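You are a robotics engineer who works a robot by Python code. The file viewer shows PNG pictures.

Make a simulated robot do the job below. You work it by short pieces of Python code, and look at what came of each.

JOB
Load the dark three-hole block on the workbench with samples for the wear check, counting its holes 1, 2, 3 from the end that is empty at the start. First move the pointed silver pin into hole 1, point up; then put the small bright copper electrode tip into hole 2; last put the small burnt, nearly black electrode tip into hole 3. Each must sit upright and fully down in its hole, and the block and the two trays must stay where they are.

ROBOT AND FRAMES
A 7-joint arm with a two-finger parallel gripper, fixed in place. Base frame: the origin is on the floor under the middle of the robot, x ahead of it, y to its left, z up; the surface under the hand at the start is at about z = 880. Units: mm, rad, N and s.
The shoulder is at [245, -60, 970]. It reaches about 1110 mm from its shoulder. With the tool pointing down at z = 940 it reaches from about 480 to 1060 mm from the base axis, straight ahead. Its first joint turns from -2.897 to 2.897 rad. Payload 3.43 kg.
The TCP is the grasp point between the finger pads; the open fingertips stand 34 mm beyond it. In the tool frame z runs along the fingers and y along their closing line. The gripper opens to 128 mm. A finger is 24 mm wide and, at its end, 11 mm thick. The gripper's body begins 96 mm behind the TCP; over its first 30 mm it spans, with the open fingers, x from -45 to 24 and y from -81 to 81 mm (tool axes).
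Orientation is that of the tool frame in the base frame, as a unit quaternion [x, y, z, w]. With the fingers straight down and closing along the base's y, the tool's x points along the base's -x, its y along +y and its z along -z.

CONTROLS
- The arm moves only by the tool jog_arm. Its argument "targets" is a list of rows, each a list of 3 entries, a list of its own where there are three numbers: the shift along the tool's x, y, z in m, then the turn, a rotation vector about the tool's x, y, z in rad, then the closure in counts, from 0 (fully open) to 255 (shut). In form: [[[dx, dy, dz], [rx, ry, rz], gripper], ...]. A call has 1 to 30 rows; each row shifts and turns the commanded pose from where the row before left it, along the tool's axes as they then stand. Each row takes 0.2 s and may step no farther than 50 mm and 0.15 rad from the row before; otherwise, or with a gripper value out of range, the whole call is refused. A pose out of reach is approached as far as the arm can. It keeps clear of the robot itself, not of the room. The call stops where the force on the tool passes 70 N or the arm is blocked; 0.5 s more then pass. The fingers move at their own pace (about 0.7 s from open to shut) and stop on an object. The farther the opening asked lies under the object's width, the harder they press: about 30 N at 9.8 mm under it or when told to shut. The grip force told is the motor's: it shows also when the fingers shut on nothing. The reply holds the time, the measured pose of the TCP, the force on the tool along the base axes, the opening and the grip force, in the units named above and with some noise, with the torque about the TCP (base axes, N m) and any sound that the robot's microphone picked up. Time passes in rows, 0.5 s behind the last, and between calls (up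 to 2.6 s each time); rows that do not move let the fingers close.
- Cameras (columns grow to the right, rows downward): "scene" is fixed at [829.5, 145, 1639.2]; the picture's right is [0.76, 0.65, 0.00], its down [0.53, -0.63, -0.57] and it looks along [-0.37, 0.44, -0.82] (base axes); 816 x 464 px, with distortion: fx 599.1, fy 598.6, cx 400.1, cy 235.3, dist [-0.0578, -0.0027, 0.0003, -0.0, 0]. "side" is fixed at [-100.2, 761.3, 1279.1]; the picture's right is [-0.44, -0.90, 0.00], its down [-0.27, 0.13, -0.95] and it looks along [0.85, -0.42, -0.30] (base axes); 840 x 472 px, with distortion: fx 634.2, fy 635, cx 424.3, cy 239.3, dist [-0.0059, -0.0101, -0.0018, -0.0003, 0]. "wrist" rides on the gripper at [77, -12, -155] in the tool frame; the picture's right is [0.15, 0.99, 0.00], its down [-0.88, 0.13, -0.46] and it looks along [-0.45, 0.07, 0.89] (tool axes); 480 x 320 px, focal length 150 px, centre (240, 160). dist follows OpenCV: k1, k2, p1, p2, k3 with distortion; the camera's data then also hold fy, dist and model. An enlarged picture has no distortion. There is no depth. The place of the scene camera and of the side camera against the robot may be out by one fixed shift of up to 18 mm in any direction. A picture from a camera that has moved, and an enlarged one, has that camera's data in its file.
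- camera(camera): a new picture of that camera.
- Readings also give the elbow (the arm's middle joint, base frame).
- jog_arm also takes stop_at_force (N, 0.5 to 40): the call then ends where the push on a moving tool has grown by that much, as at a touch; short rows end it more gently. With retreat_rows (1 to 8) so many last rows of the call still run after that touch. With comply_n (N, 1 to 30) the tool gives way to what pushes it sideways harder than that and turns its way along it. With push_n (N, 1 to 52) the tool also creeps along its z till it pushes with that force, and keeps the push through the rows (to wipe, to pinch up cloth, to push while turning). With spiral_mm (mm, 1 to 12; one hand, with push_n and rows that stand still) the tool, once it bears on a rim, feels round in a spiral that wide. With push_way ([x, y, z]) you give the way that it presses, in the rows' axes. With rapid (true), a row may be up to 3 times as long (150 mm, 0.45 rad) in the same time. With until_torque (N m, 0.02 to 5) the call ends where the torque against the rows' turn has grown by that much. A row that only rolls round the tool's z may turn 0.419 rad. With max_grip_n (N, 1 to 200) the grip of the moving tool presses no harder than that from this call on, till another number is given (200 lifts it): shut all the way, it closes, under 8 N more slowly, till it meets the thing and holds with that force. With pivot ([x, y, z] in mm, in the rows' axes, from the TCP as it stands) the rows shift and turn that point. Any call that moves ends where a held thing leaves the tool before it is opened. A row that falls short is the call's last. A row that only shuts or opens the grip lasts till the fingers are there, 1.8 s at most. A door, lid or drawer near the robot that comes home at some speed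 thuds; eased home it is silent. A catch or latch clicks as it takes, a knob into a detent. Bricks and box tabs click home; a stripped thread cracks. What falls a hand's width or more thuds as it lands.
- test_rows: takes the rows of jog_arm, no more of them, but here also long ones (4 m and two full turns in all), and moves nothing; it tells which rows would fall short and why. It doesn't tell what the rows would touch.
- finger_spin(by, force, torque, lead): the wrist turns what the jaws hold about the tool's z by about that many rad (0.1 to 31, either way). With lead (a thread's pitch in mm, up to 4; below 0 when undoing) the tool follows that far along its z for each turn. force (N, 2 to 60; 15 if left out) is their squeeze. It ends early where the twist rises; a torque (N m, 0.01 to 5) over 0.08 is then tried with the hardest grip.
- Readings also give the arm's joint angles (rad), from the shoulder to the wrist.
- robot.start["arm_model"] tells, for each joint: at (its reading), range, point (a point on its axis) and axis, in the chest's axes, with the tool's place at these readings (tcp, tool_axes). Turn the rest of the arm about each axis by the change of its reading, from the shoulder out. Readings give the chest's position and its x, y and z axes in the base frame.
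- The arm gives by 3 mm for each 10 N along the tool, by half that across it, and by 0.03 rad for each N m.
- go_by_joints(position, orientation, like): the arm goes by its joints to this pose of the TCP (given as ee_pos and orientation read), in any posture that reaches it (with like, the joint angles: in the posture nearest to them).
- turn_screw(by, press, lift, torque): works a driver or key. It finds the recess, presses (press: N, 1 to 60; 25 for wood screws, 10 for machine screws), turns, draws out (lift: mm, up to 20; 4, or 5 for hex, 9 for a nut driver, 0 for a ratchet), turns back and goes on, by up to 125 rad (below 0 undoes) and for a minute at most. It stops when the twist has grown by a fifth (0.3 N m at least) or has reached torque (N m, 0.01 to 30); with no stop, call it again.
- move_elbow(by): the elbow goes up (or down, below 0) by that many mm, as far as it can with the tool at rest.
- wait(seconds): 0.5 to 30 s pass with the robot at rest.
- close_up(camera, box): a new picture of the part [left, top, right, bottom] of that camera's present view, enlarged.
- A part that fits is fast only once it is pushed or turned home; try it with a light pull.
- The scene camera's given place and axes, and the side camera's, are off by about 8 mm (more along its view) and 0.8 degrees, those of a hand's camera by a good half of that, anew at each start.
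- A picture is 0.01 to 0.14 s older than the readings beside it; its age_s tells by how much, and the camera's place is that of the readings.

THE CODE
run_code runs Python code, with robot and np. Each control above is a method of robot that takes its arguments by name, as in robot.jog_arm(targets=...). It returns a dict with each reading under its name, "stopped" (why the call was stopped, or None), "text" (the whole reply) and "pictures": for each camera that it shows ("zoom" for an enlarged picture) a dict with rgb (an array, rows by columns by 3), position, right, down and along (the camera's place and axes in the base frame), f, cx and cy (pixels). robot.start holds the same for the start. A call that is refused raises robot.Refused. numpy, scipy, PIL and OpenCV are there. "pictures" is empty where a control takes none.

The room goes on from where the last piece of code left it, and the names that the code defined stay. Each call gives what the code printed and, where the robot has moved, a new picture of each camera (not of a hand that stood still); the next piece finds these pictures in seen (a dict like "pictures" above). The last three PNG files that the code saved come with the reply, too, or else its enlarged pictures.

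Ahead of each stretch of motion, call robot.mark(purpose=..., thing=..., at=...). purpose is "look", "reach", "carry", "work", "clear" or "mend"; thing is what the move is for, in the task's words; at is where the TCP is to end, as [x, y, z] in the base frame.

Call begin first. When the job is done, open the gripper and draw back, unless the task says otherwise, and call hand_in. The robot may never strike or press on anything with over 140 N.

Request:
begin()

```text
The code runs in /workdir/runs/start0.
time: 0.0
ee_pos: [428.7, 445.5, 1232.5]
orientation: [0.0, 1.0, 0.001, -0.002]
ft_force: [-0.3, -0.7, 0.3]
wrist_torque: [0.0, -0.01, 0.01]
finger_gap: 128.1
gripper_force: 0.1
joint angles: [-1.372, 0.209, -0.115, 1.264, 0.159, 1.667, 1.103]
elbow: [277.0, 70.9, 1404.9]
chest position: [258.4, 1.2, 966.0]
chest axes: [[0.9999, 0.0003, -0.0137], [-0.0003, 1.0, 0.0], [0.0137, 0.0, 0.9999]]
at 0 s; pictures: scene, wrist, side
```

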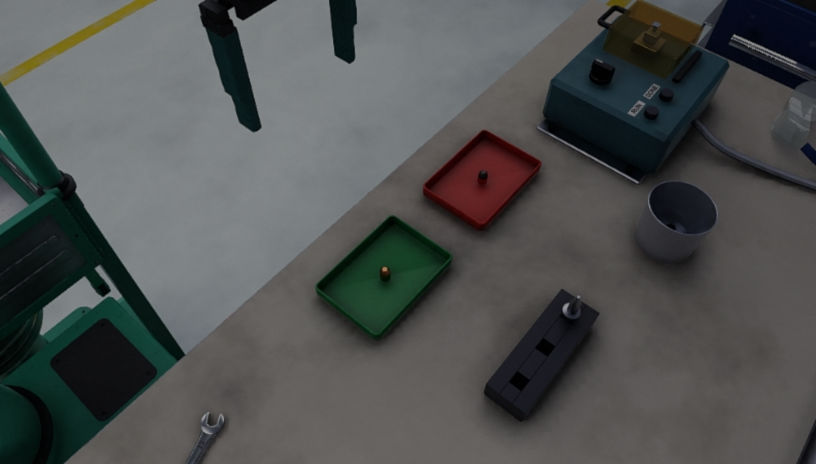

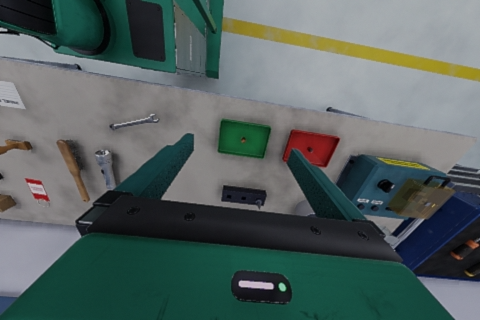

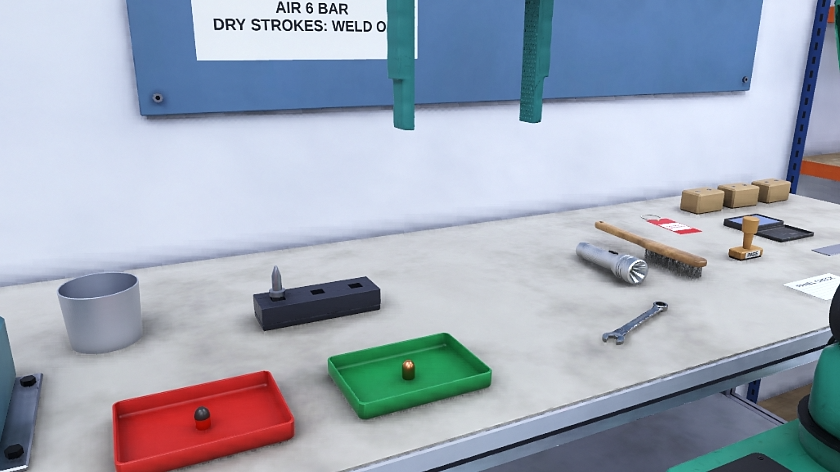

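```python
from PIL import Image
print(robot.start.keys())
print(robot.start['text'])
for k,v in robot.start['pictures'].items():
    print(k,{a:b for a,b in v.items() if a!='rgb'})
print(robot.start['arm_model'])
z1=robot.close_up(camera='scene',box=[470,280,620,430])
z2=robot.close_up(camera='side',box=[240,245,400,345])
for z in (z1,z2):
    print({a:b for a,b in z['pictures']['zoom'].items() if a!='rgb'}, z['pictures']['zoom']['rgb'].shape)
```

```text
dict_keys(['stopped', 'text', 'time', 'ee_pos', 'orientation', 'ft_force', 'wrist_torque', 'finger_gap', 'gripper_force', 'joint angles', 'elbow', 'chest position', 'chest axes', 'pictures', 'arm_model'])
time: 0.0
ee_pos: [428.7, 445.5, 1232.5]
orientation: [0.0, 1.0, 0.001, -0.002]
ft_force: [-0.3, -0.7, 0.3]
wrist_torque: [0.0, -0.01, 0.01]
finger_gap: 128.1
gripper_force: 0.1
joint angles: [-1.372, 0.209, -0.115, 1.264, 0.159, 1.667, 1.103]
elbow: [277.0, 70.9, 1404.9]
chest position: [258.4, 1.2, 966.0]
chest axes: [[0.9999, 0.0003, -0.0137], [-0.0003, 1.0, 0.0], [0.0137, 0.0, 0.9999]]
scene {'position': array([ 829.5,  145. , 1639.2]), 'right': array([0.7621, 0.6475, 0.    ]), 'down': array([ 0.5316, -0.6257, -0.5709]), 'along': array([-0.3697,  0.4351, -0.821 ]), 'f': 599.1, 'cx': 400.1, 'cy': 235.3, 'fy': 598.6, 'dist': array([-0.0578, -0.0027,  0.0003, -0.    ,  0.    ]), 'model': 'radial', 'age_s': 0.025}
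wrist {'position': array([ 351.2,  434.2, 1388.9]), 'right': array([-0.1454,  0.9894,  0.0027]), 'down': array([0.8825, 0.1285, 0.4525]), 'along': array([ 0.4473,  0.0681, -0.8918]), 'f': 149.7, 'cx': 240.0, 'cy': 160.0, 'age_s': 0.015}
side {'position': array([-100.2,  761.3, 1279.1]), 'right': array([-0.4447, -0.8957,  0.    ]), 'down': array([-0.2697,  0.1339, -0.9536]), 'along': array([ 0.8541, -0.424 , -0.3011]), 'f': 634.2, 'cx': 424.3, 'cy': 239.3, 'fy': 635.0, 'dist': array([-0.0059, -0.0101, -0.0018, -0.0003,  0.    ]), 'model': 'radial', 'age_s': 0.043}
{'at': [-1.37218, 0.20892, -0.11484, 1.26327, 0.15848, 1.66644, 1.10235], 'range': [[-2.86234, 2.86234], [-1.46608, 2.05949], [-2.56563, 2.56563], [0.03491, 2.56563], [-1.46608, 1.46608], [-2.00713, 2.00713], [-3.00197, 3.00197]], 'point': [[-11.2, -60.0, -146.5], [-13.3, -60.0, 3.5], [-9.5, -32.2, 137.3], [12.0, 71.1, 441.2], [104.9, 368.9, 515.4], [143.4, 445.5, 524.8], [145.1, 445.7, 454.8]], 'axis': [[0.0137, 0.0, -0.9999], [-0.9803, 0.1973, -0.0134], [0.0276, 0.2033, 0.9787], [-0.9513, 0.3059, -0.0368], [0.0667, 0.0879, -0.9939], [-0.892, 0.4516, -0.0199], [0.0236, 0.0026, -0.9997]], 'slides': [False, False, False, False, False, False, False], 'tcp': [149.4, 446.1, 273.8], 'tool_axes': [[-0.9997, 0.0001, -0.0236], [0.0001, 1.0, 0.0026], [0.0236, 0.0026, -0.9997]]}
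{'position': array([ 829.5,  145. , 1639.2]), 'right': array([0.7621, 0.6475, 0.    ]), 'down': array([ 0.5316, -0.6257, -0.5709]), 'along': array([-0.3697,  0.4351, -0.821 ]), 'f': 1798.6, 'cx': -32.0, 'cy': -134.5, 'age_s': 0.025} (459, 816, 3)
{'position': array([-100.2,  761.3, 1279.1]), 'right': array([-0.4447, -0.8957,  0.    ]), 'down': array([-0.2697,  0.1339, -0.9536]), 'along': array([ 0.8541, -0.424 , -0.3011]), 'f': 3007.5, 'cx': 915.0, 'cy': -27.3, 'age_s': 0.043} (475, 840, 3)
at 0 s; pictures: 002_zoom.png, 003_zoom.png
```

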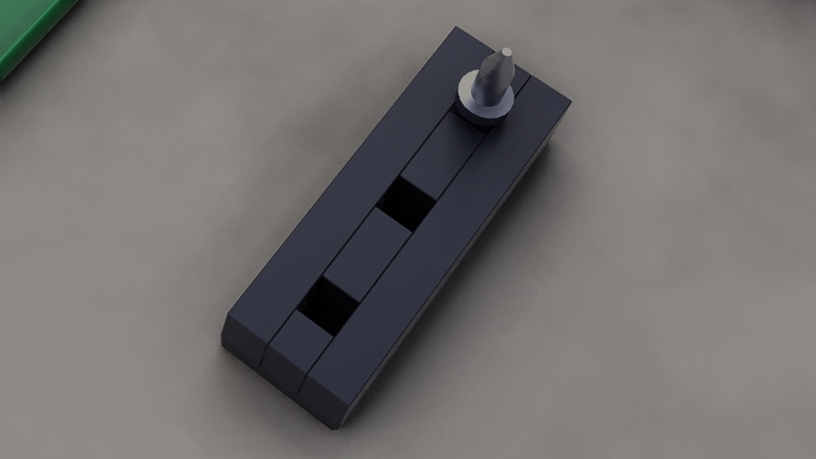

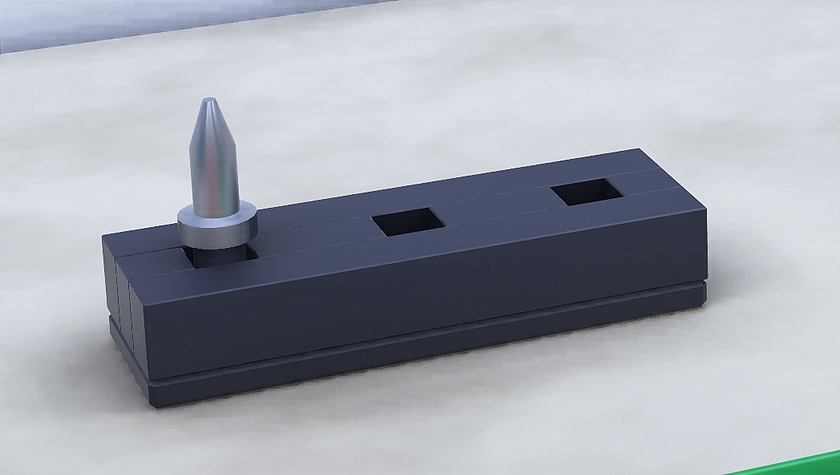

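```python
Z={}
Z['sc_block']=z1['pictures']['zoom'];Z['si_block']=z2['pictures']['zoom']
def zoom(name,cam,box):
    z=robot.close_up(camera=cam,box=box)['pictures']['zoom'];Z[name]=z
    print(name,z['rgb'].shape,z['f'],z['cx'],z['cy'])
    return z
zoom('si_cu','side',[340,330,480,409])
zoom('si_bk','side',[132,380,272,459])
zoom('si_pin','side',[210,250,350,329])
```

```text
si_cu (475, 840, 3) 3800.3 505.7 -543.2
si_bk (475, 840, 3) 3769.4 1745.1 -837.1
si_pin (475, 840, 3) 3798.0 1284.7 -63.9
at 0 s; pictures: 004_zoom.png, 005_zoom.png, 006_zoom.png
```

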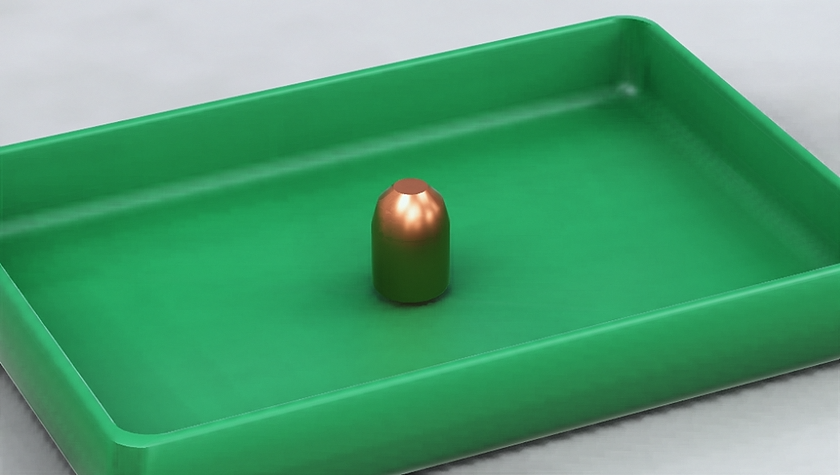

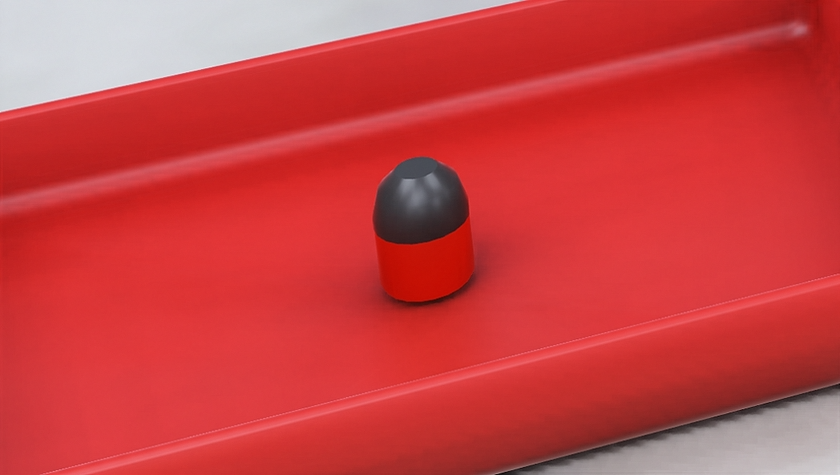

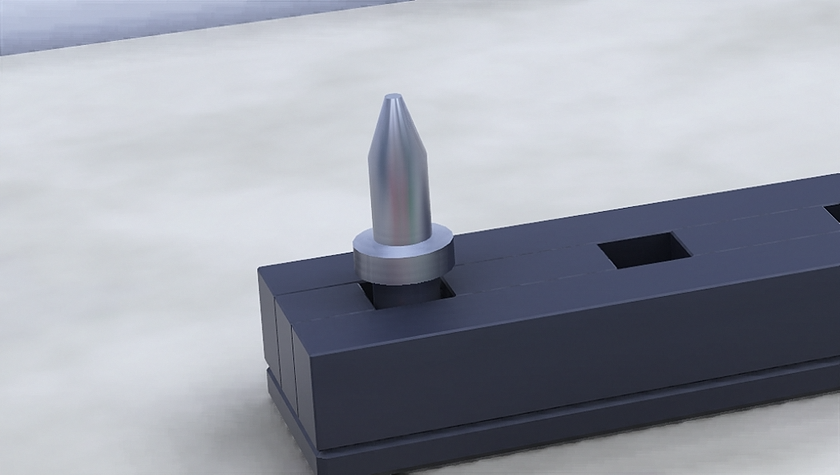

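```python
zoom('sc_cu','scene',[317,235,453,312])
zoom('sc_bk','scene',[415,138,551,215])
zoom('sc_pin','scene',[505,270,641,347])
```

```text
sc_cu (459, 816, 3) 3559.4 497.9 2.0
sc_bk (459, 816, 3) 3543.7 -84.7 578.8
sc_pin (459, 816, 3) 3512.7 -614.7 -204.3
at 0 s; pictures: 007_zoom.png, 008_zoom.png, 009_zoom.png
```

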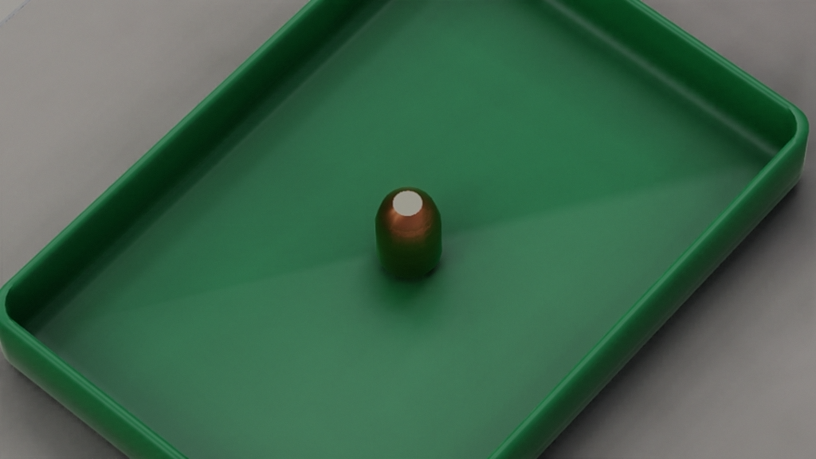

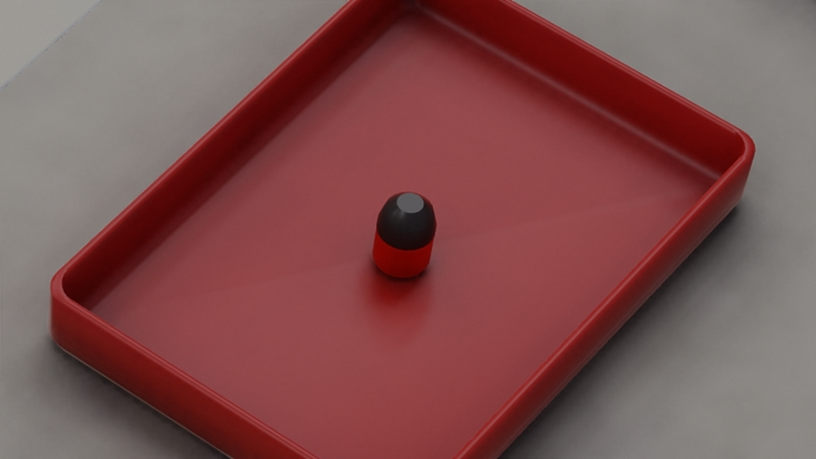

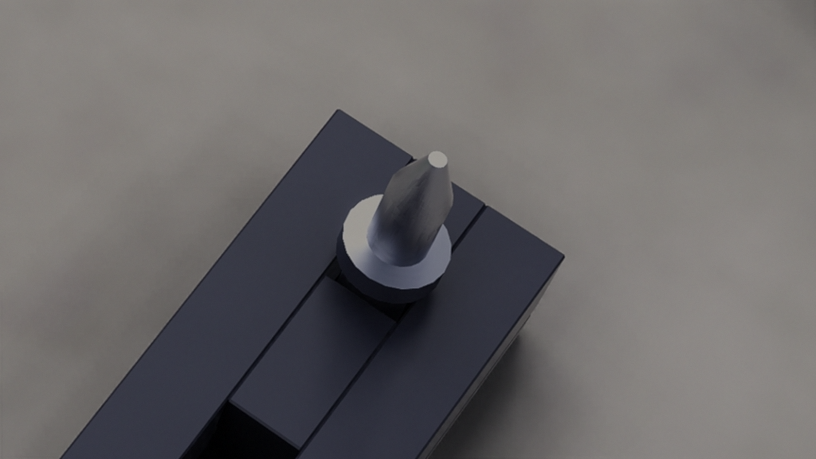

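```python
import cv2
from scipy.spatial.transform import Rotation as Rot
np.set_printoptions(precision=2,suppress=True,linewidth=150)
def ray(c,u,v):
    if 'dist' in c:
        K=np.array([[c['f'],0,c['cx']],[0,c['fy'],c['cy']],[0,0,1]])
        x,y=cv2.undistortPoints(np.array([[[u,v]]],float),K,np.array(c['dist'],float))[0,0]
    else:
        x=(u-c['cx'])/c['f'];y=(v-c['cy'])/c['f']
    d=np.array(c['right'])*x+np.array(c['down'])*y+np.array(c['along'])
    return np.array(c['position'],float),d/np.linalg.norm(d)
def tri(rays):
    A=np.zeros((3,3));b=np.zeros(3)
    for o,d in rays:
        M=np.eye(3)-np.outer(d,d);A+=M;b+=M@o
    p=np.linalg.solve(A,b)
    return p,[float(np.linalg.norm(np.cross(p-o,d)).round(2)) for o,d in rays]
F={'pin_top':(('sc_pin',438,159),('si_pin',393,96)),
'cu_top':(('sc_cu',407.5,203),('si_cu',409.5,186)),
'bk_top':(('sc_bk',410.5,203),('si_bk',418,167.5)),
'b_mx_py':(('sc_block',457,26),('si_block',142,305)),
'b_px_py':(('sc_block',572,101),('si_block',102.5,235)),
'b_mx_my':(('sc_block',229,313),('si_block',707,208)),
'b_px_my':(('sc_block',349,405),('si_block',639,148)),
'h2':(('sc_block',406.5,204),('si_block',408.5,222)),
'h1':(('sc_block',329,306),('si_block',587,192)),
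}
for k,(a,b) in F.items():
    print(k,*tri([ray(Z[a[0]],*a[1:]),ray(Z[b[0]],*b[1:])]))
zoom('sc_f','scene',[200,30,400,143])
zoom('si_f','side',[375,60,555,161])
zoom('wr0','wrist',[200,105,360,212])
```

```text
pin_top [763.26 573.05 968.99] [1.62, 1.62]
cu_top [522.22 473.55 908.61] [0.35, 0.35]
bk_top [523.19 712.67 910.24] [0.22, 0.22]
b_mx_py [734.1  603.02 918.39] [0.94, 0.94]
b_px_py [793.53 602.38 918.75] [1.4, 1.4]
b_mx_my [733.72 423.48 917.1 ] [1.56, 1.56]
b_px_my [793.35 423.36 917.31] [1.49, 1.49]
h2 [763.82 512.89 917.6 ] [1.4, 1.4]
h1 [763.85 453.01 917.15] [1.5, 1.5]
sc_f (459, 816, 3) 2372.1 809.8 825.1
si_f (475, 840, 3) 2960.0 229.9 836.9
wr0 (320, 480, 3) 447.8 120.4 164.5
at 0 s; pictures: 010_zoom.png, 011_zoom.png, 012_zoom.png
```

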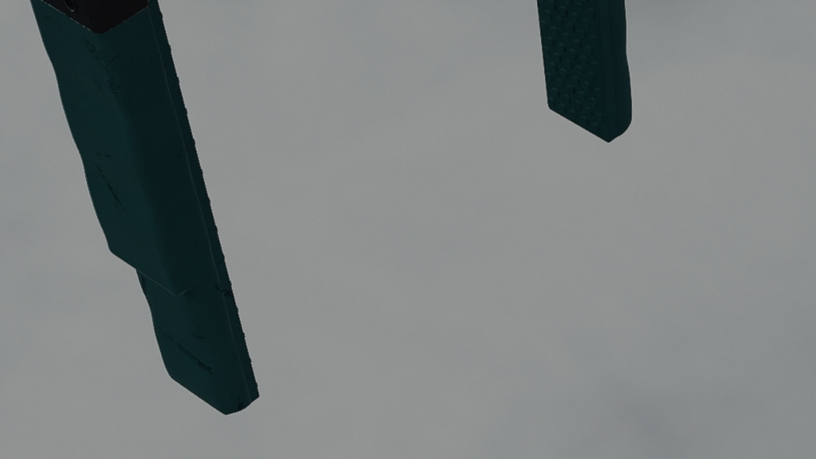

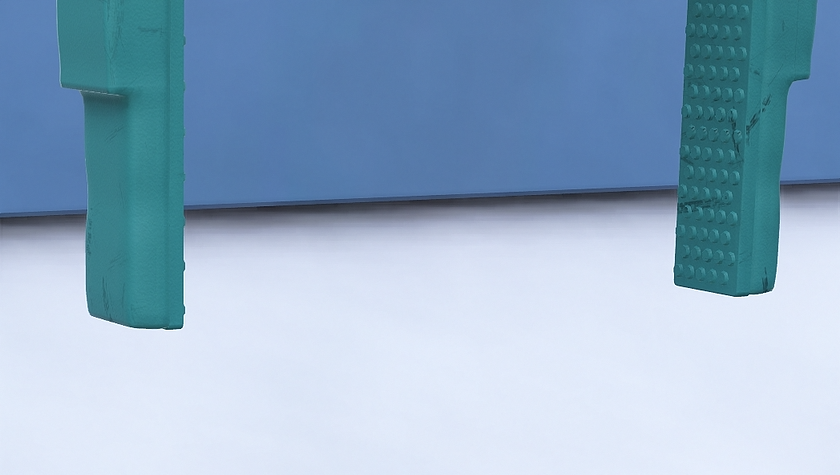

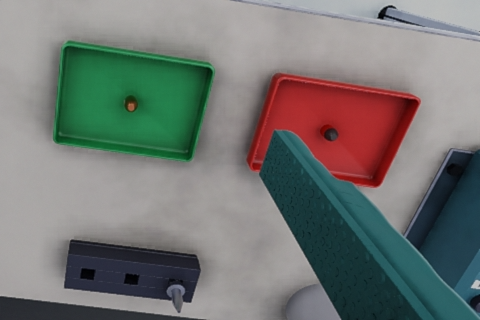

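```python
def proj(c,p):
    d=np.array(p,float)-c['position']
    x=d@c['right'];y=d@c['down'];z=d@c['along']
    return np.array([c['cx']+c['f']*x/z,c['cy']+c['f']*y/z])
p0=np.array(robot.start['ee_pos']);R0=Rot.from_quat(robot.start['orientation'])
print(robot.start['ee_pos'],robot.start['orientation'])
for sx in(-1,1):
  for sy in (-1,1):
    p=p0+R0.apply([-12*sx,64*sy,34])
    print(sx,sy,p,proj(Z['sc_f'],p),proj(Z['si_f'],p),proj(Z['wr0'],p))
for k,(a,b) in F.items():
    p,_=tri([ray(Z[a[0]],*a[1:]),ray(Z[b[0]],*b[1:])])
    print(k,proj(Z['wr0'],p))
zoom('wr0_block','wrist',[204,170,284,223])
zoom('wr0_cu','wrist',[204,113,284,166])
zoom('wr0_bk','wrist',[270,120,350,173])
```

```text
[428.7, 445.5, 1232.5] [0.0, 1.0, 0.001, -0.002]
-1 -1 [ 416.56  381.57 1198.42] [189.3  379.87] [750.99 301.83] [-21.81  83.72]
-1 1 [ 416.56  509.57 1198.68] [532.6  133.76] [207.51 338.4 ] [262.09 123.44]
1 -1 [ 440.56  381.57 1198.32] [251.61 423.37] [685.65 289.61] [-21.92 133.82]
1 1 [ 440.56  509.57 1198.58] [594.25 170.36] [155.  323.8] [247.68 169.56]
pin_top [180.55 315.39]
cu_top [131.67 110.37]
bk_top [333.88 139.64]
b_mx_py [202.24 273.55]
b_px_py [192.22 306.43]
b_mx_my [ 69.27 257.46]
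b_px_my [ 65.08 291.69]
h2 [132.57 282.63]
h1 [ 88.91 277.54]
wr0_block (320, 480, 3) 898.5 216.0 -59.0
wr0_cu (320, 480, 3) 898.5 216.0 283.0
wr0_bk (320, 480, 3) 898.5 -180.0 241.0
at 0 s; pictures: 013_zoom.png, 014_zoom.png, 015_zoom.png
```

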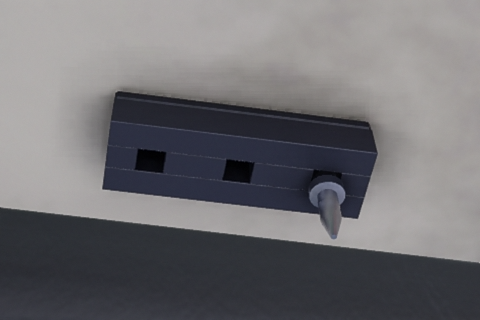

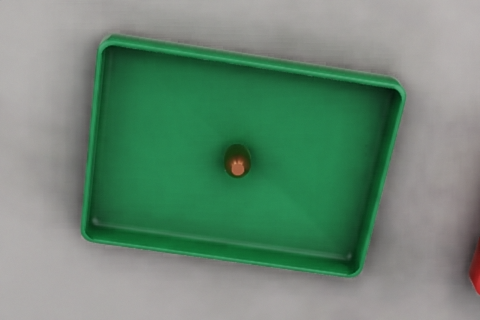

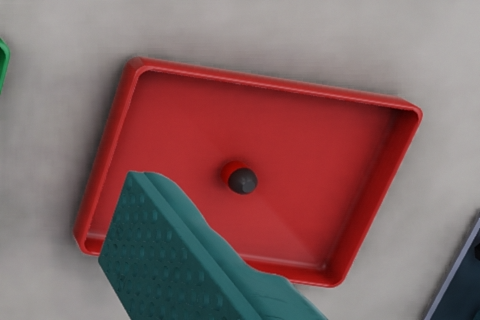

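```python
def avgzoom(name,cam,box,n=6):
    ims=[]
    for i in range(n):
        z=robot.close_up(camera=cam,box=box)['pictures']['zoom'];ims.append(z['rgb'].astype(float))
    z=dict(z);z['rgb']=np.mean(ims,0);Z[name]=z
    return z
def save(name,gain=1,gamma=1,scale=1,crop=None,fn=None):
    a=Z[name]['rgb'].astype(float)
    if crop: a=a[crop[1]:crop[3],crop[0]:crop[2]]
    a=np.clip((np.clip(a*gain/255,0,1))**gamma*255,0,255).astype(np.uint8)
    if scale!=1:a=cv2.resize(a,None,fx=scale,fy=scale,interpolation=cv2.INTER_CUBIC)
    Image.fromarray(a).save(fn or name+'.png')
avgzoom('sc_holes','scene',[465,325,601,402]);save('sc_holes',3,0.6)
avgzoom('si_holes','side',[270,255,410,334]);save('si_holes',2,0.6)
save('wr0_block',2,0.6,3,(90,80,390,250))
```

```text
at 0 s; pictures: sc_holes.png, si_holes.png, wr0_block.png
```

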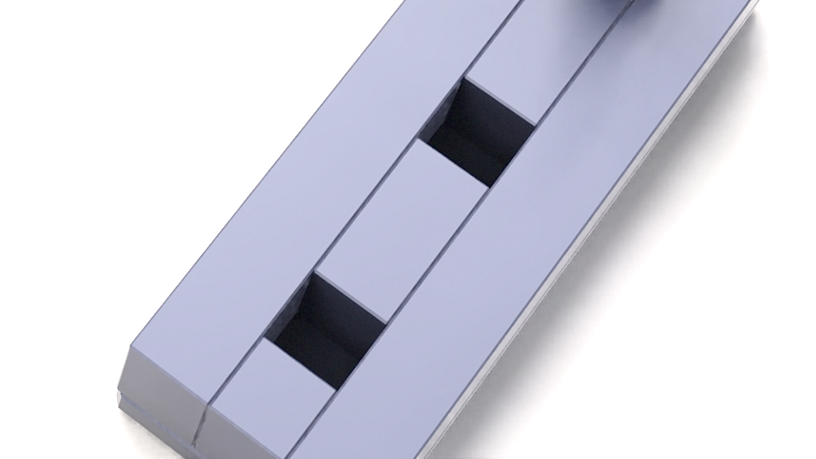

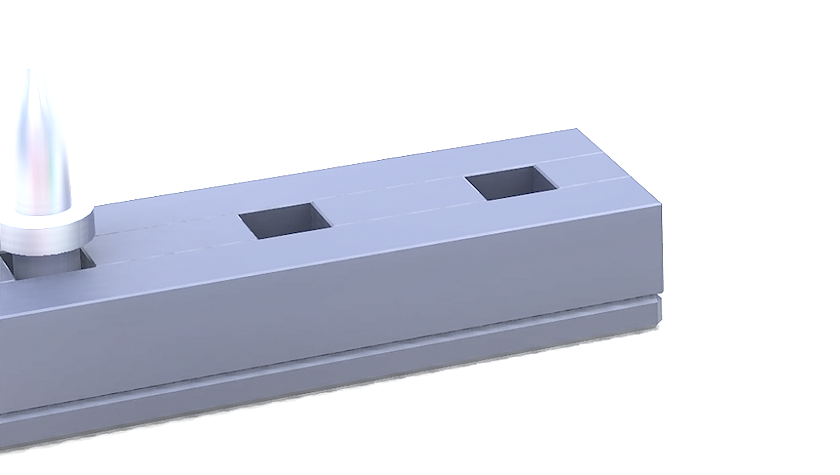

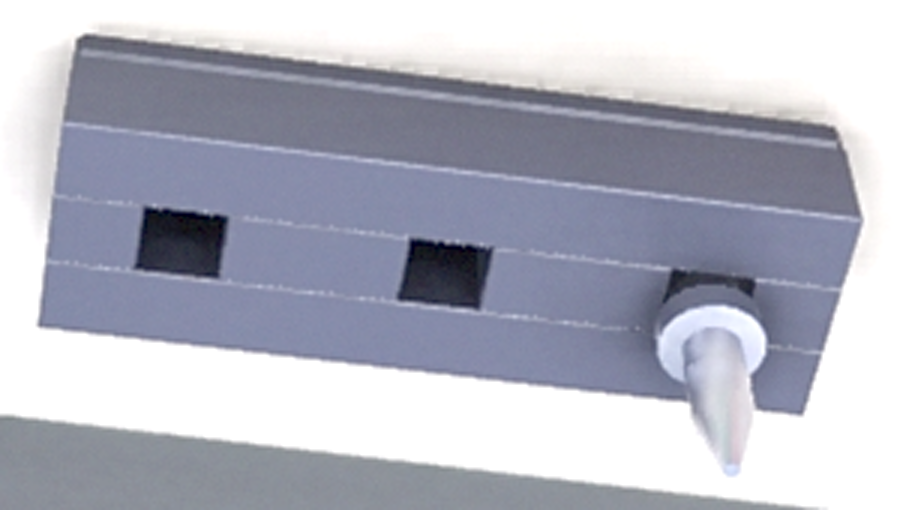

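```python
avgzoom('sc_holes','scene',[465,325,601,402],12)
save('sc_holes',10,0.8,6,(400,60,560,200),'a.png')
save('sc_holes',10,0.8,6,(245,255,405,395),'b.png')
```

```text
at 0 s; pictures: a.png, b.png
```

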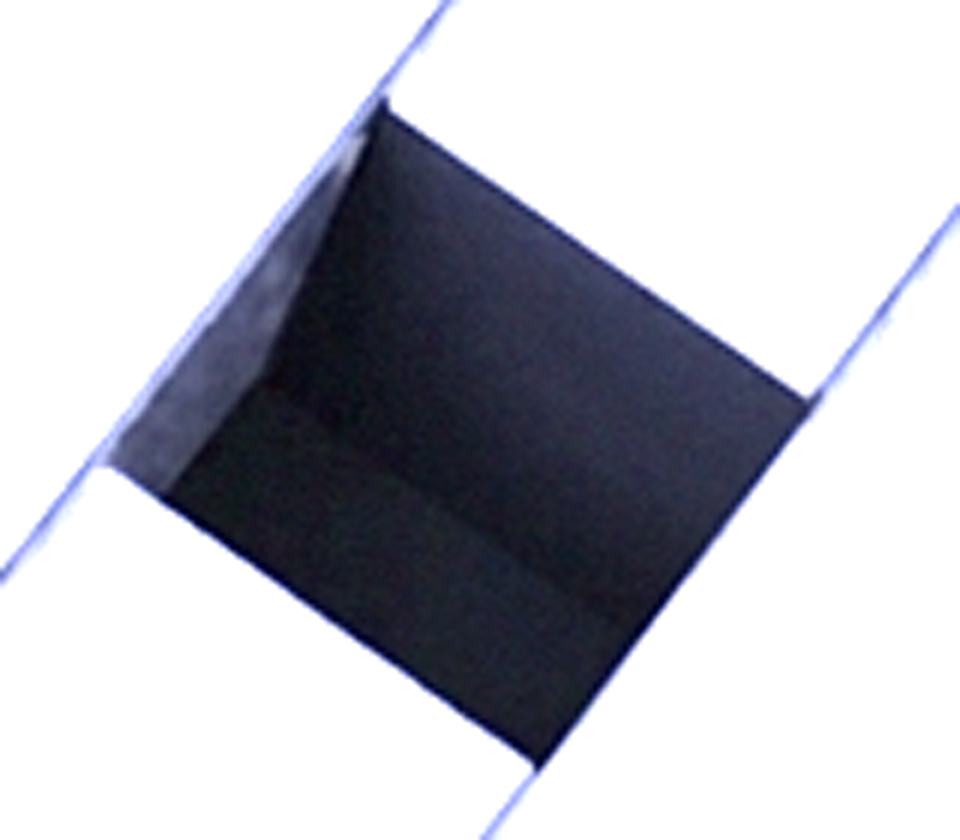

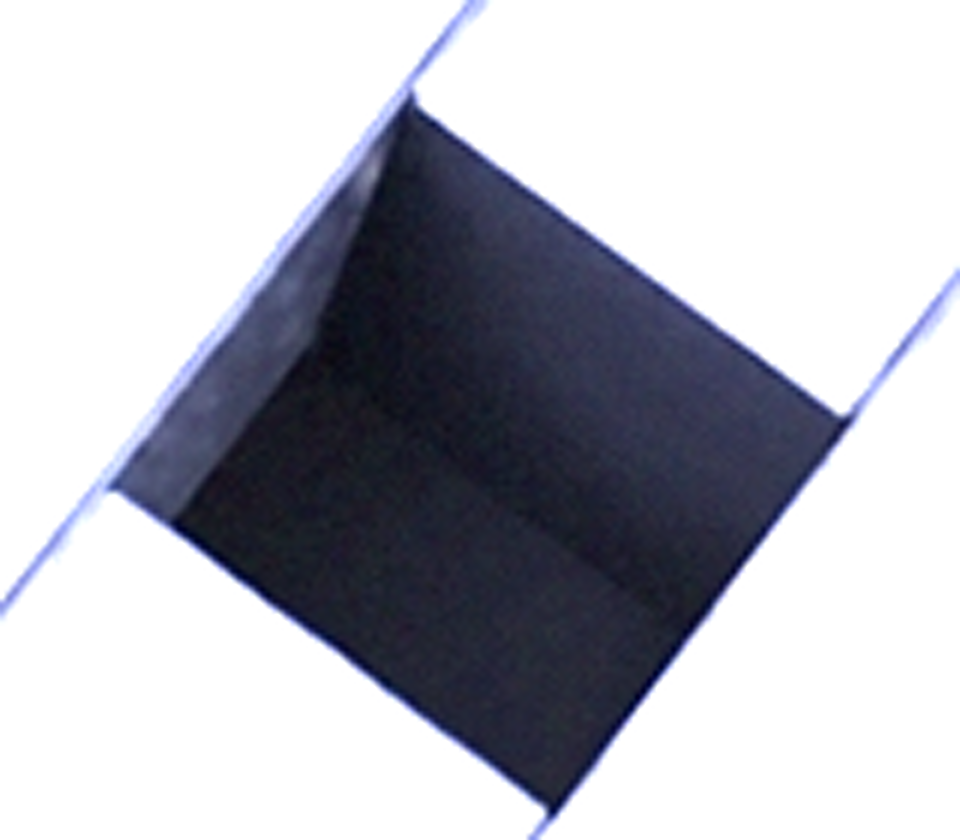

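```python
def onz(c,u,v,z):
    o,d=ray(c,u,v);return o+d*(z-o[2])/d[2]
def onvert(c,u,v,p):
    o,d=ray(c,u,v);return tri([(o,d),(np.array(p,float),np.array([0,0,1.]))])
c=Z['sc_holes']
for off,pts,fl in (((400,60),[(383,100),(815,405),(540,770),(103,460)],(265,372)),((245,255),[(411,97),(850,422),(553,815),(108,485)],(310,345))):
    P=[onz(c,off[0]+u/6,off[1]+v/6,917.4) for u,v in pts]
    print(np.array(P),np.mean(P,0),[np.linalg.norm(P[i]-P[i-1]).round(2) for i in range(4)])
    print(onvert(c,off[0]+fl[0]/6,off[1]+fl[1]/6,P[0]))
c=Z['si_block']
p=onz(c,142,305,918);print(p,onvert(c,150,383,p),onvert(c,153,408,p))
c=Z['si_pin'];p=onz(c,393,96,969);print(p)
for n,u,v in(('cone base',398,157),('collar top',403,238),('collar bottom',405,265),('hole',407,291)):
    print(n,onvert(c,u,v,p))
d=(np.array([763,573,935])-c['position'])@c['along'];s=d/c['f']/np.sqrt(1+((400-c['cx'])/c['f'])**2);print('mm/px',s,'shaft',59*s,'collar',101*s,'shank',69*s)
for n,top,zt,bot,w in(('si_cu',(409.5,186),908.6,(411.5,284),78),('si_bk',(418,167.5),910.2,(428,277),96)):
    c=Z[n];p=onz(c,*top,zt);print(n,p,onvert(c,*bot,p))
    d=(p-[0,0,12]-c['position'])@c['along'];s=d/c['f']/np.sqrt(1+((410-c['cx'])/c['f'])**2);print(w*s)
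```

```text
[[754.59 524.05 917.4 ]
 [773.52 523.96 917.4 ]
 [773.54 504.99 917.4 ]
 [754.56 504.97 917.4 ]] [764.05 514.49 917.4 ] [np.float64(19.09), np.float64(18.93), np.float64(18.97), np.float64(18.98)]
(array([754.7 , 524.08, 893.3 ]), [0.11, 0.11])
[[754.66 463.74 917.4 ]
 [773.57 463.7  917.4 ]
 [773.57 444.62 917.4 ]
 [754.6  444.5  917.4 ]] [764.1  454.14 917.4 ] [np.float64(19.24), np.float64(18.91), np.float64(19.08), np.float64(18.97)]
(array([754.72, 463.75, 893.51]), [0.06, 0.06])
[733.65 602.29 918.  ] (array([733.61, 602.08, 892.7 ]), [0.21, 0.21]) (array([733.58, 601.96, 884.48]), [0.34, 0.34])
[760.5  572.22 969.  ]
cone base (array([760.49, 572.18, 953.4 ]), [0.05, 0.05])
collar top (array([760.52, 572.3 , 932.47]), [0.08, 0.08])
collar bottom (array([760.52, 572.3 , 925.42]), [0.08, 0.08])
hole (array([760.52, 572.3 , 918.6 ]), [0.08, 0.08])
mm/px 0.23609809317795433 shaft 13.929787497499305 collar 23.845907410973386 shank 16.29076842927885
si_cu [522.51 473.8  908.6 ] (array([522.47, 473.69, 886.37]), [0.12, 0.12])
15.777085521651665
si_bk [523.52 712.82 910.2 ] (array([523.54, 713.1 , 888.01]), [0.27, 0.27])
16.035633253773472
at 0 s; pictures: none, as the robot has not moved
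```

```python
from scipy.optimize import least_squares
# observations: (image name, camera, feature, u, v); feature is a name or ('f',sx,sy) finger corner (base signs)
POSE={n:(p0,R0,128.1) for n in ('sc_f','si_f','wr0','wr0_block','wr0_cu','wr0_bk')}
OBS=[]
for k,(a,b) in F.items():
    OBS.append((a[0],'scene',k,a[1],a[2]));OBS.append((b[0],'side',k,b[1],b[2]))
for k,(u,v) in dict(b_mx_my=(64,123),b_px_my=(40,325),b_mx_py=(861,219),b_px_py=(803,414),h1=(181,242),h2=(445,274),pin_top=(731,470)).items():
    OBS.append(('wr0_block','wrist',k,90+u/3,80+v/3))
OBS+=[('wr0_cu','wrist','cu_top',237,168),('wr0_bk','wrist','bk_top',247,184),
('wr0_bk','wrist',('f',-1,1),128,171),('wr0_bk','wrist',('f',1,1),98,261),
('sc_f','scene',('f',-1,1),549,108),('sc_f','scene',('f',1,1),609,142),('sc_f','scene',('f',1,-1),259,397),
('si_f','side',('f',1,-1),675,285),('si_f','side',('f',-1,-1),738,296),('si_f','side',('f',-1,1),183,328)]
LM={k:tri([ray(Z[a[0]],*a[1:]),ray(Z[b[0]],*b[1:])])[0] for k,(a,b) in F.items()}
def corr(name,cam,x):
    c=dict(Z[name]);i={'scene':0,'side':6,'wrist':12}[cam]
    t=x[i:i+3];r=x[i+3:i+6]
    if cam=='wrist':
        R=POSE[name][1];t=R.apply(t);r=R.apply(r)
    Rr=Rot.from_rotvec(r)
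    c['position']=c['position']+t
    for a in('right','down','along'):c[a]=Rr.apply(np.array(c[a]))
    return c
def ba(verbose=True):
    global X,L
    names=list(LM)
    def res(x,split=False):
        Lx={k:x[21+3*i:24+3*i] for i,k in enumerate(names)};r=[];cc={}
        for n,cam,k,u,v in OBS:
            if n not in cc:cc[n]=corr(n,cam,x)
            if isinstance(k,tuple):
                p,R,g=POSE[n];P=p+R.apply([-(12+x[18])*k[1],(g/2+x[19])*k[2],34+x[20]]);s=2
            else:P=Lx[k];s=1
            r+=list((proj(cc[n],P)-[u,v])/s)
        if split:return np.array(r).reshape(-1,2)
        r+=list(x[0:3]/11)+list(x[3:6]/.009)+list(x[6:9]/11)+list(x[9:12]/.009)+list(x[12:15]/3)+list(x[15:18]/.005)+list(x[18:21]/[1,.7,.7])
        zs=[Lx[k][2] for k in names if k[0]=='h' or k[:2]=='b_'];r+=list((np.array(zs)-np.mean(zs))/.3)
        r.append((Lx['cu_top'][2]-Lx['bk_top'][2])/.5)
        return np.array(r)
    x0=np.r_[np.zeros(21),np.concatenate([LM[k] for k in names])]
    s=least_squares(res,x0,loss='soft_l1',x_scale='jac');X=s.x
    cov=np.linalg.inv(s.jac.T@s.jac);sd=np.sqrt(np.diag(cov))
    L={k:X[21+3*i:24+3*i] for i,k in enumerate(names)}
    for i,n in enumerate(('scene','side','wrist')):print(n,X[6*i:6*i+3],np.degrees(X[6*i+3:6*i+6]))
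    print('finger',X[18:21])
    for i,k in enumerate(names):print(k,L[k],sd[21+3*i:24+3*i])
    rr=res(X,True)
    for o,r in zip(OBS,rr):
        if np.abs(r).max()>1.3:print('res',o,r)
ba()
```

```text
scene [ -2.34  -7.61 -14.43] [ 0.43  0.38 -0.25]
side [-2.47 -5.25 -0.75] [-0.34  0.27  0.26]
wrist [ 0.6  -3.88  4.39] [-0.07 -0.22 -0.17]
finger [-0.44  0.83 -0.18]
pin_top [759.5  568.5  964.53] [3.92 2.08 3.2 ]
cu_top [519.65 469.03 906.46] [1.75 0.8  3.52]
bk_top [520.19 708.15 906.38] [1.96 3.09 3.57]
b_mx_py [730.25 598.48 914.19] [3.71 2.3  3.72]
b_px_py [789.19 597.93 914.2 ] [4.36 2.44 3.77]
b_mx_my [729.56 419.25 914.33] [3.72 1.37 3.72]
b_px_my [788.55 419.28 914.27] [4.36 1.53 3.77]
h2 [759.5  508.44 914.13] [4.02 1.67 3.74]
h1 [759.39 448.67 914.16] [4.03 1.44 3.74]
at 0 s; pictures: none, as the robot has not moved
```

```python
RD=Rot.from_quat([0,1,0,0])
def rows_from(points,pstart,Rstart,grip,Rend=None):
    n=len(points);rows=[];R=Rstart;p=np.array(pstart,float)
    dr=(Rstart.inv()*Rend).as_rotvec()/n if Rend is not None else np.zeros(3)
    g=np.broadcast_to(grip,(n,))
    for q,gi in zip(points,g):
        q=np.array(q,float)
        rows.append([[float(a) for a in R.inv().apply(q-p)/1000],[float(a) for a in dr],int(round(gi))]);p=q;R=R*Rot.from_rotvec(dr)
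    return rows
def bez(ctrl,n):
    from math import comb
    ctrl=np.array(ctrl,float);m=len(ctrl)-1
    t=np.linspace(0,1,400);C=sum(comb(m,i)*(t**i*(1-t)**(m-i))[:,None]*ctrl[i] for i in range(m+1))
    return resample(C,n)
def resample(C,n):
    s=np.r_[0,np.cumsum(np.linalg.norm(np.diff(C,axis=0),axis=1))]
    u=np.arange(1,n+1)/n;u=(1-np.cos(np.pi*u))/2*s[-1]
    return np.stack([np.interp(u,s,C[:,k]) for k in range(3)],1)
route=[[759.5,568.5,1019],[759.5,568.5,965],[759.5,448.7,1005],[759.5,448.7,965],[759.5,448.7,1020],[520,469,1000],[520,469,925],[520,469,1000],[759.5,508.5,950],[520,708,1000],[520,708,925],[759.5,568.5,950]]
print(robot.test_rows(targets=rows_from(route,p0,R0,165))['text'])
```

```text
every row is in reach
at 0 s; pictures: scene, wrist, side
```

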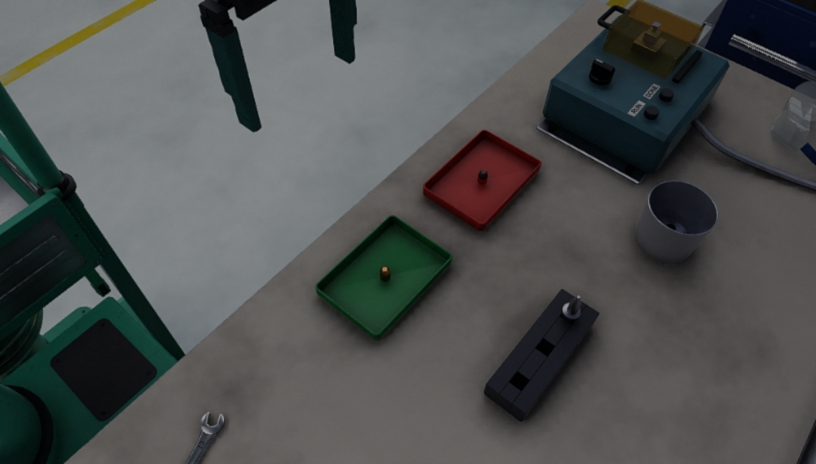

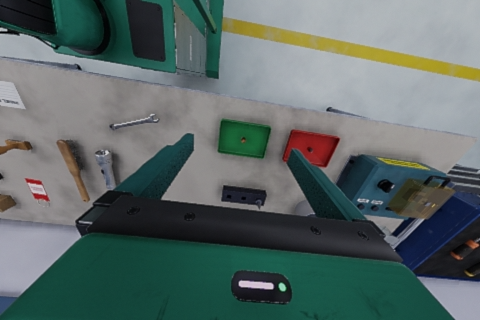

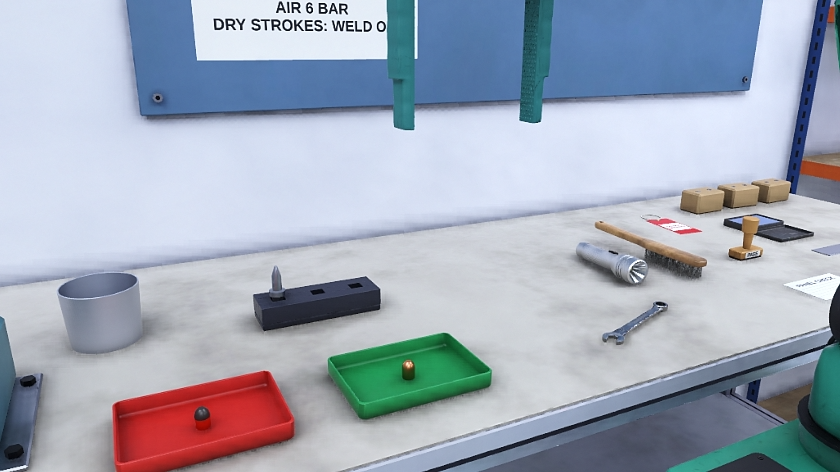

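```python
T=np.array([759.5,568.5,1012.])
robot.mark(purpose='reach',thing='pointed silver pin',at=T.tolist())
pts=bez([p0,[680,540,1180],T+[0,0,80],T],16)
r=robot.jog_arm(targets=rows_from(pts,p0,R0,np.minimum(np.linspace(20,260,16),180),RD));print(r['text'])
CMD=T.copy()
```

```text
time: 2.9
ee_pos: [716.9, 552.6, 1109.6]
orientation: [-0.001, 1.0, -0.003, -0.004]
ft_force: [-0.3, -1.1, 0.6]
wrist_torque: [-0.01, -0.01, -0.02]
finger_gap: 38.0
gripper_force: 0.2
joint angles: [-0.946, 0.942, -0.033, 0.309, 0.054, 1.892, 0.873]
elbow: [476.9, 256.6, 1206.1]
out of reach, approached as far as the arm can: row 11 (row 11: the arm would meet the robot's body; short by 11.0 mm and 0.0 rad)
joints allow a turn about the tool's z of: [2.094, -0.349]
chest position: [258.5, 1.3, 965.9]
chest axes: [[0.9999, 0.0003, -0.0138], [-0.0003, 1.0, -0.0001], [0.0138, 0.0001, 0.9999]]
at 3 s; pictures: scene, wrist, side
```

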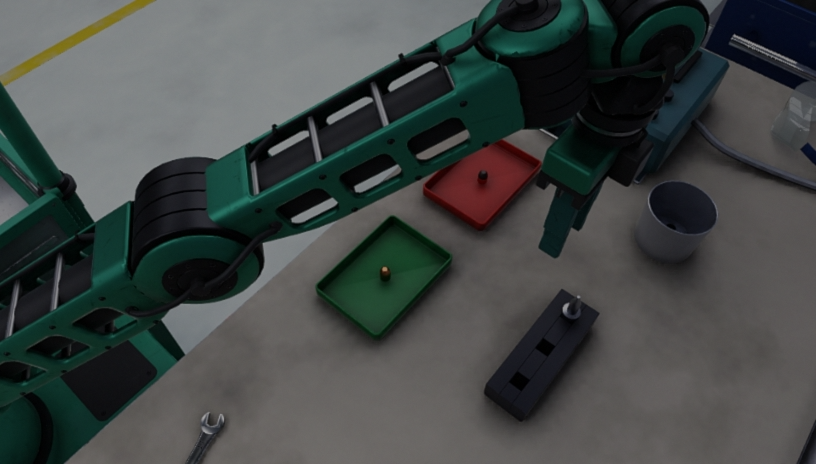

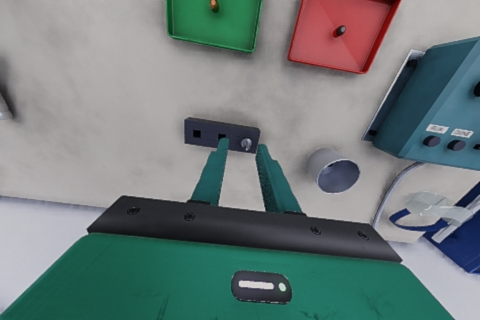

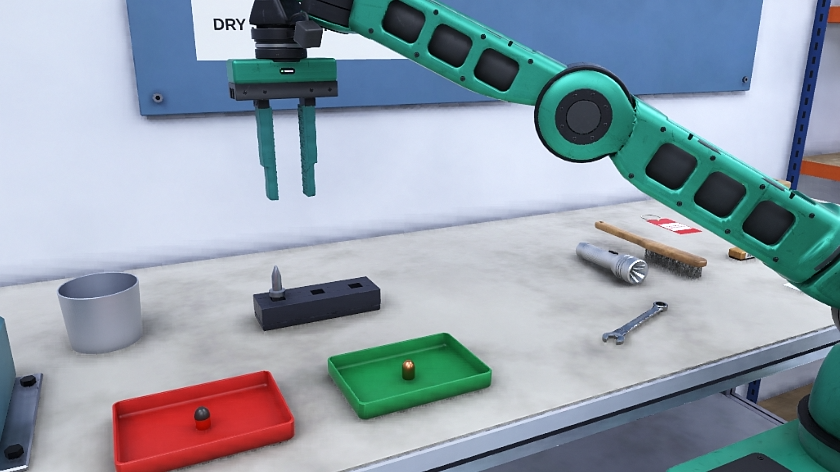

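```python
def state(r): return np.array(r['ee_pos'],float),Rot.from_quat(r['orientation']),r['finger_gap']
p1,R1,g1=state(r)
for n in (6,8):
    print(robot.test_rows(targets=rows_from(bez([p1,T],n),p1,R1,180,RD))['text'])
def look(name,cam,P,st,mag=6,n=4):
    c=seen[cam] if cam=='wrist' else robot.start['pictures'][cam]
    if cam=='wrist': c=robot.camera(camera='wrist')['pictures']['wrist']
    H,W=c['rgb'].shape[:2];u,v=proj(c,P);w=W/mag;h=H/mag
    l=int(np.clip(u-w/2,0,W-w));t=int(np.clip(v-h/2,0,H-h))
    z=avgzoom(name,cam,[l,t,int(l+w),int(t+h)],n);POSE[name]=st;return z
st=(p1,R1,g1)
print(robot.camera(camera='wrist').keys())
look('si_f1','side',p1-[0,0,25],st);save('si_f1')
look('sc_f1','scene',p1-[0,0,25],st);save('sc_f1',1.5,.7)
look('wr1','wrist',[760,515,914],st,4);save('wr1',1.2,.7,2)
```

```text
every row is in reach
every row is in reach
dict_keys(['stopped', 'text', 'taken', 'pictures'])
at 3 s; pictures: scene, wrist, side, si_f1.png, sc_f1.png, wr1.png
```

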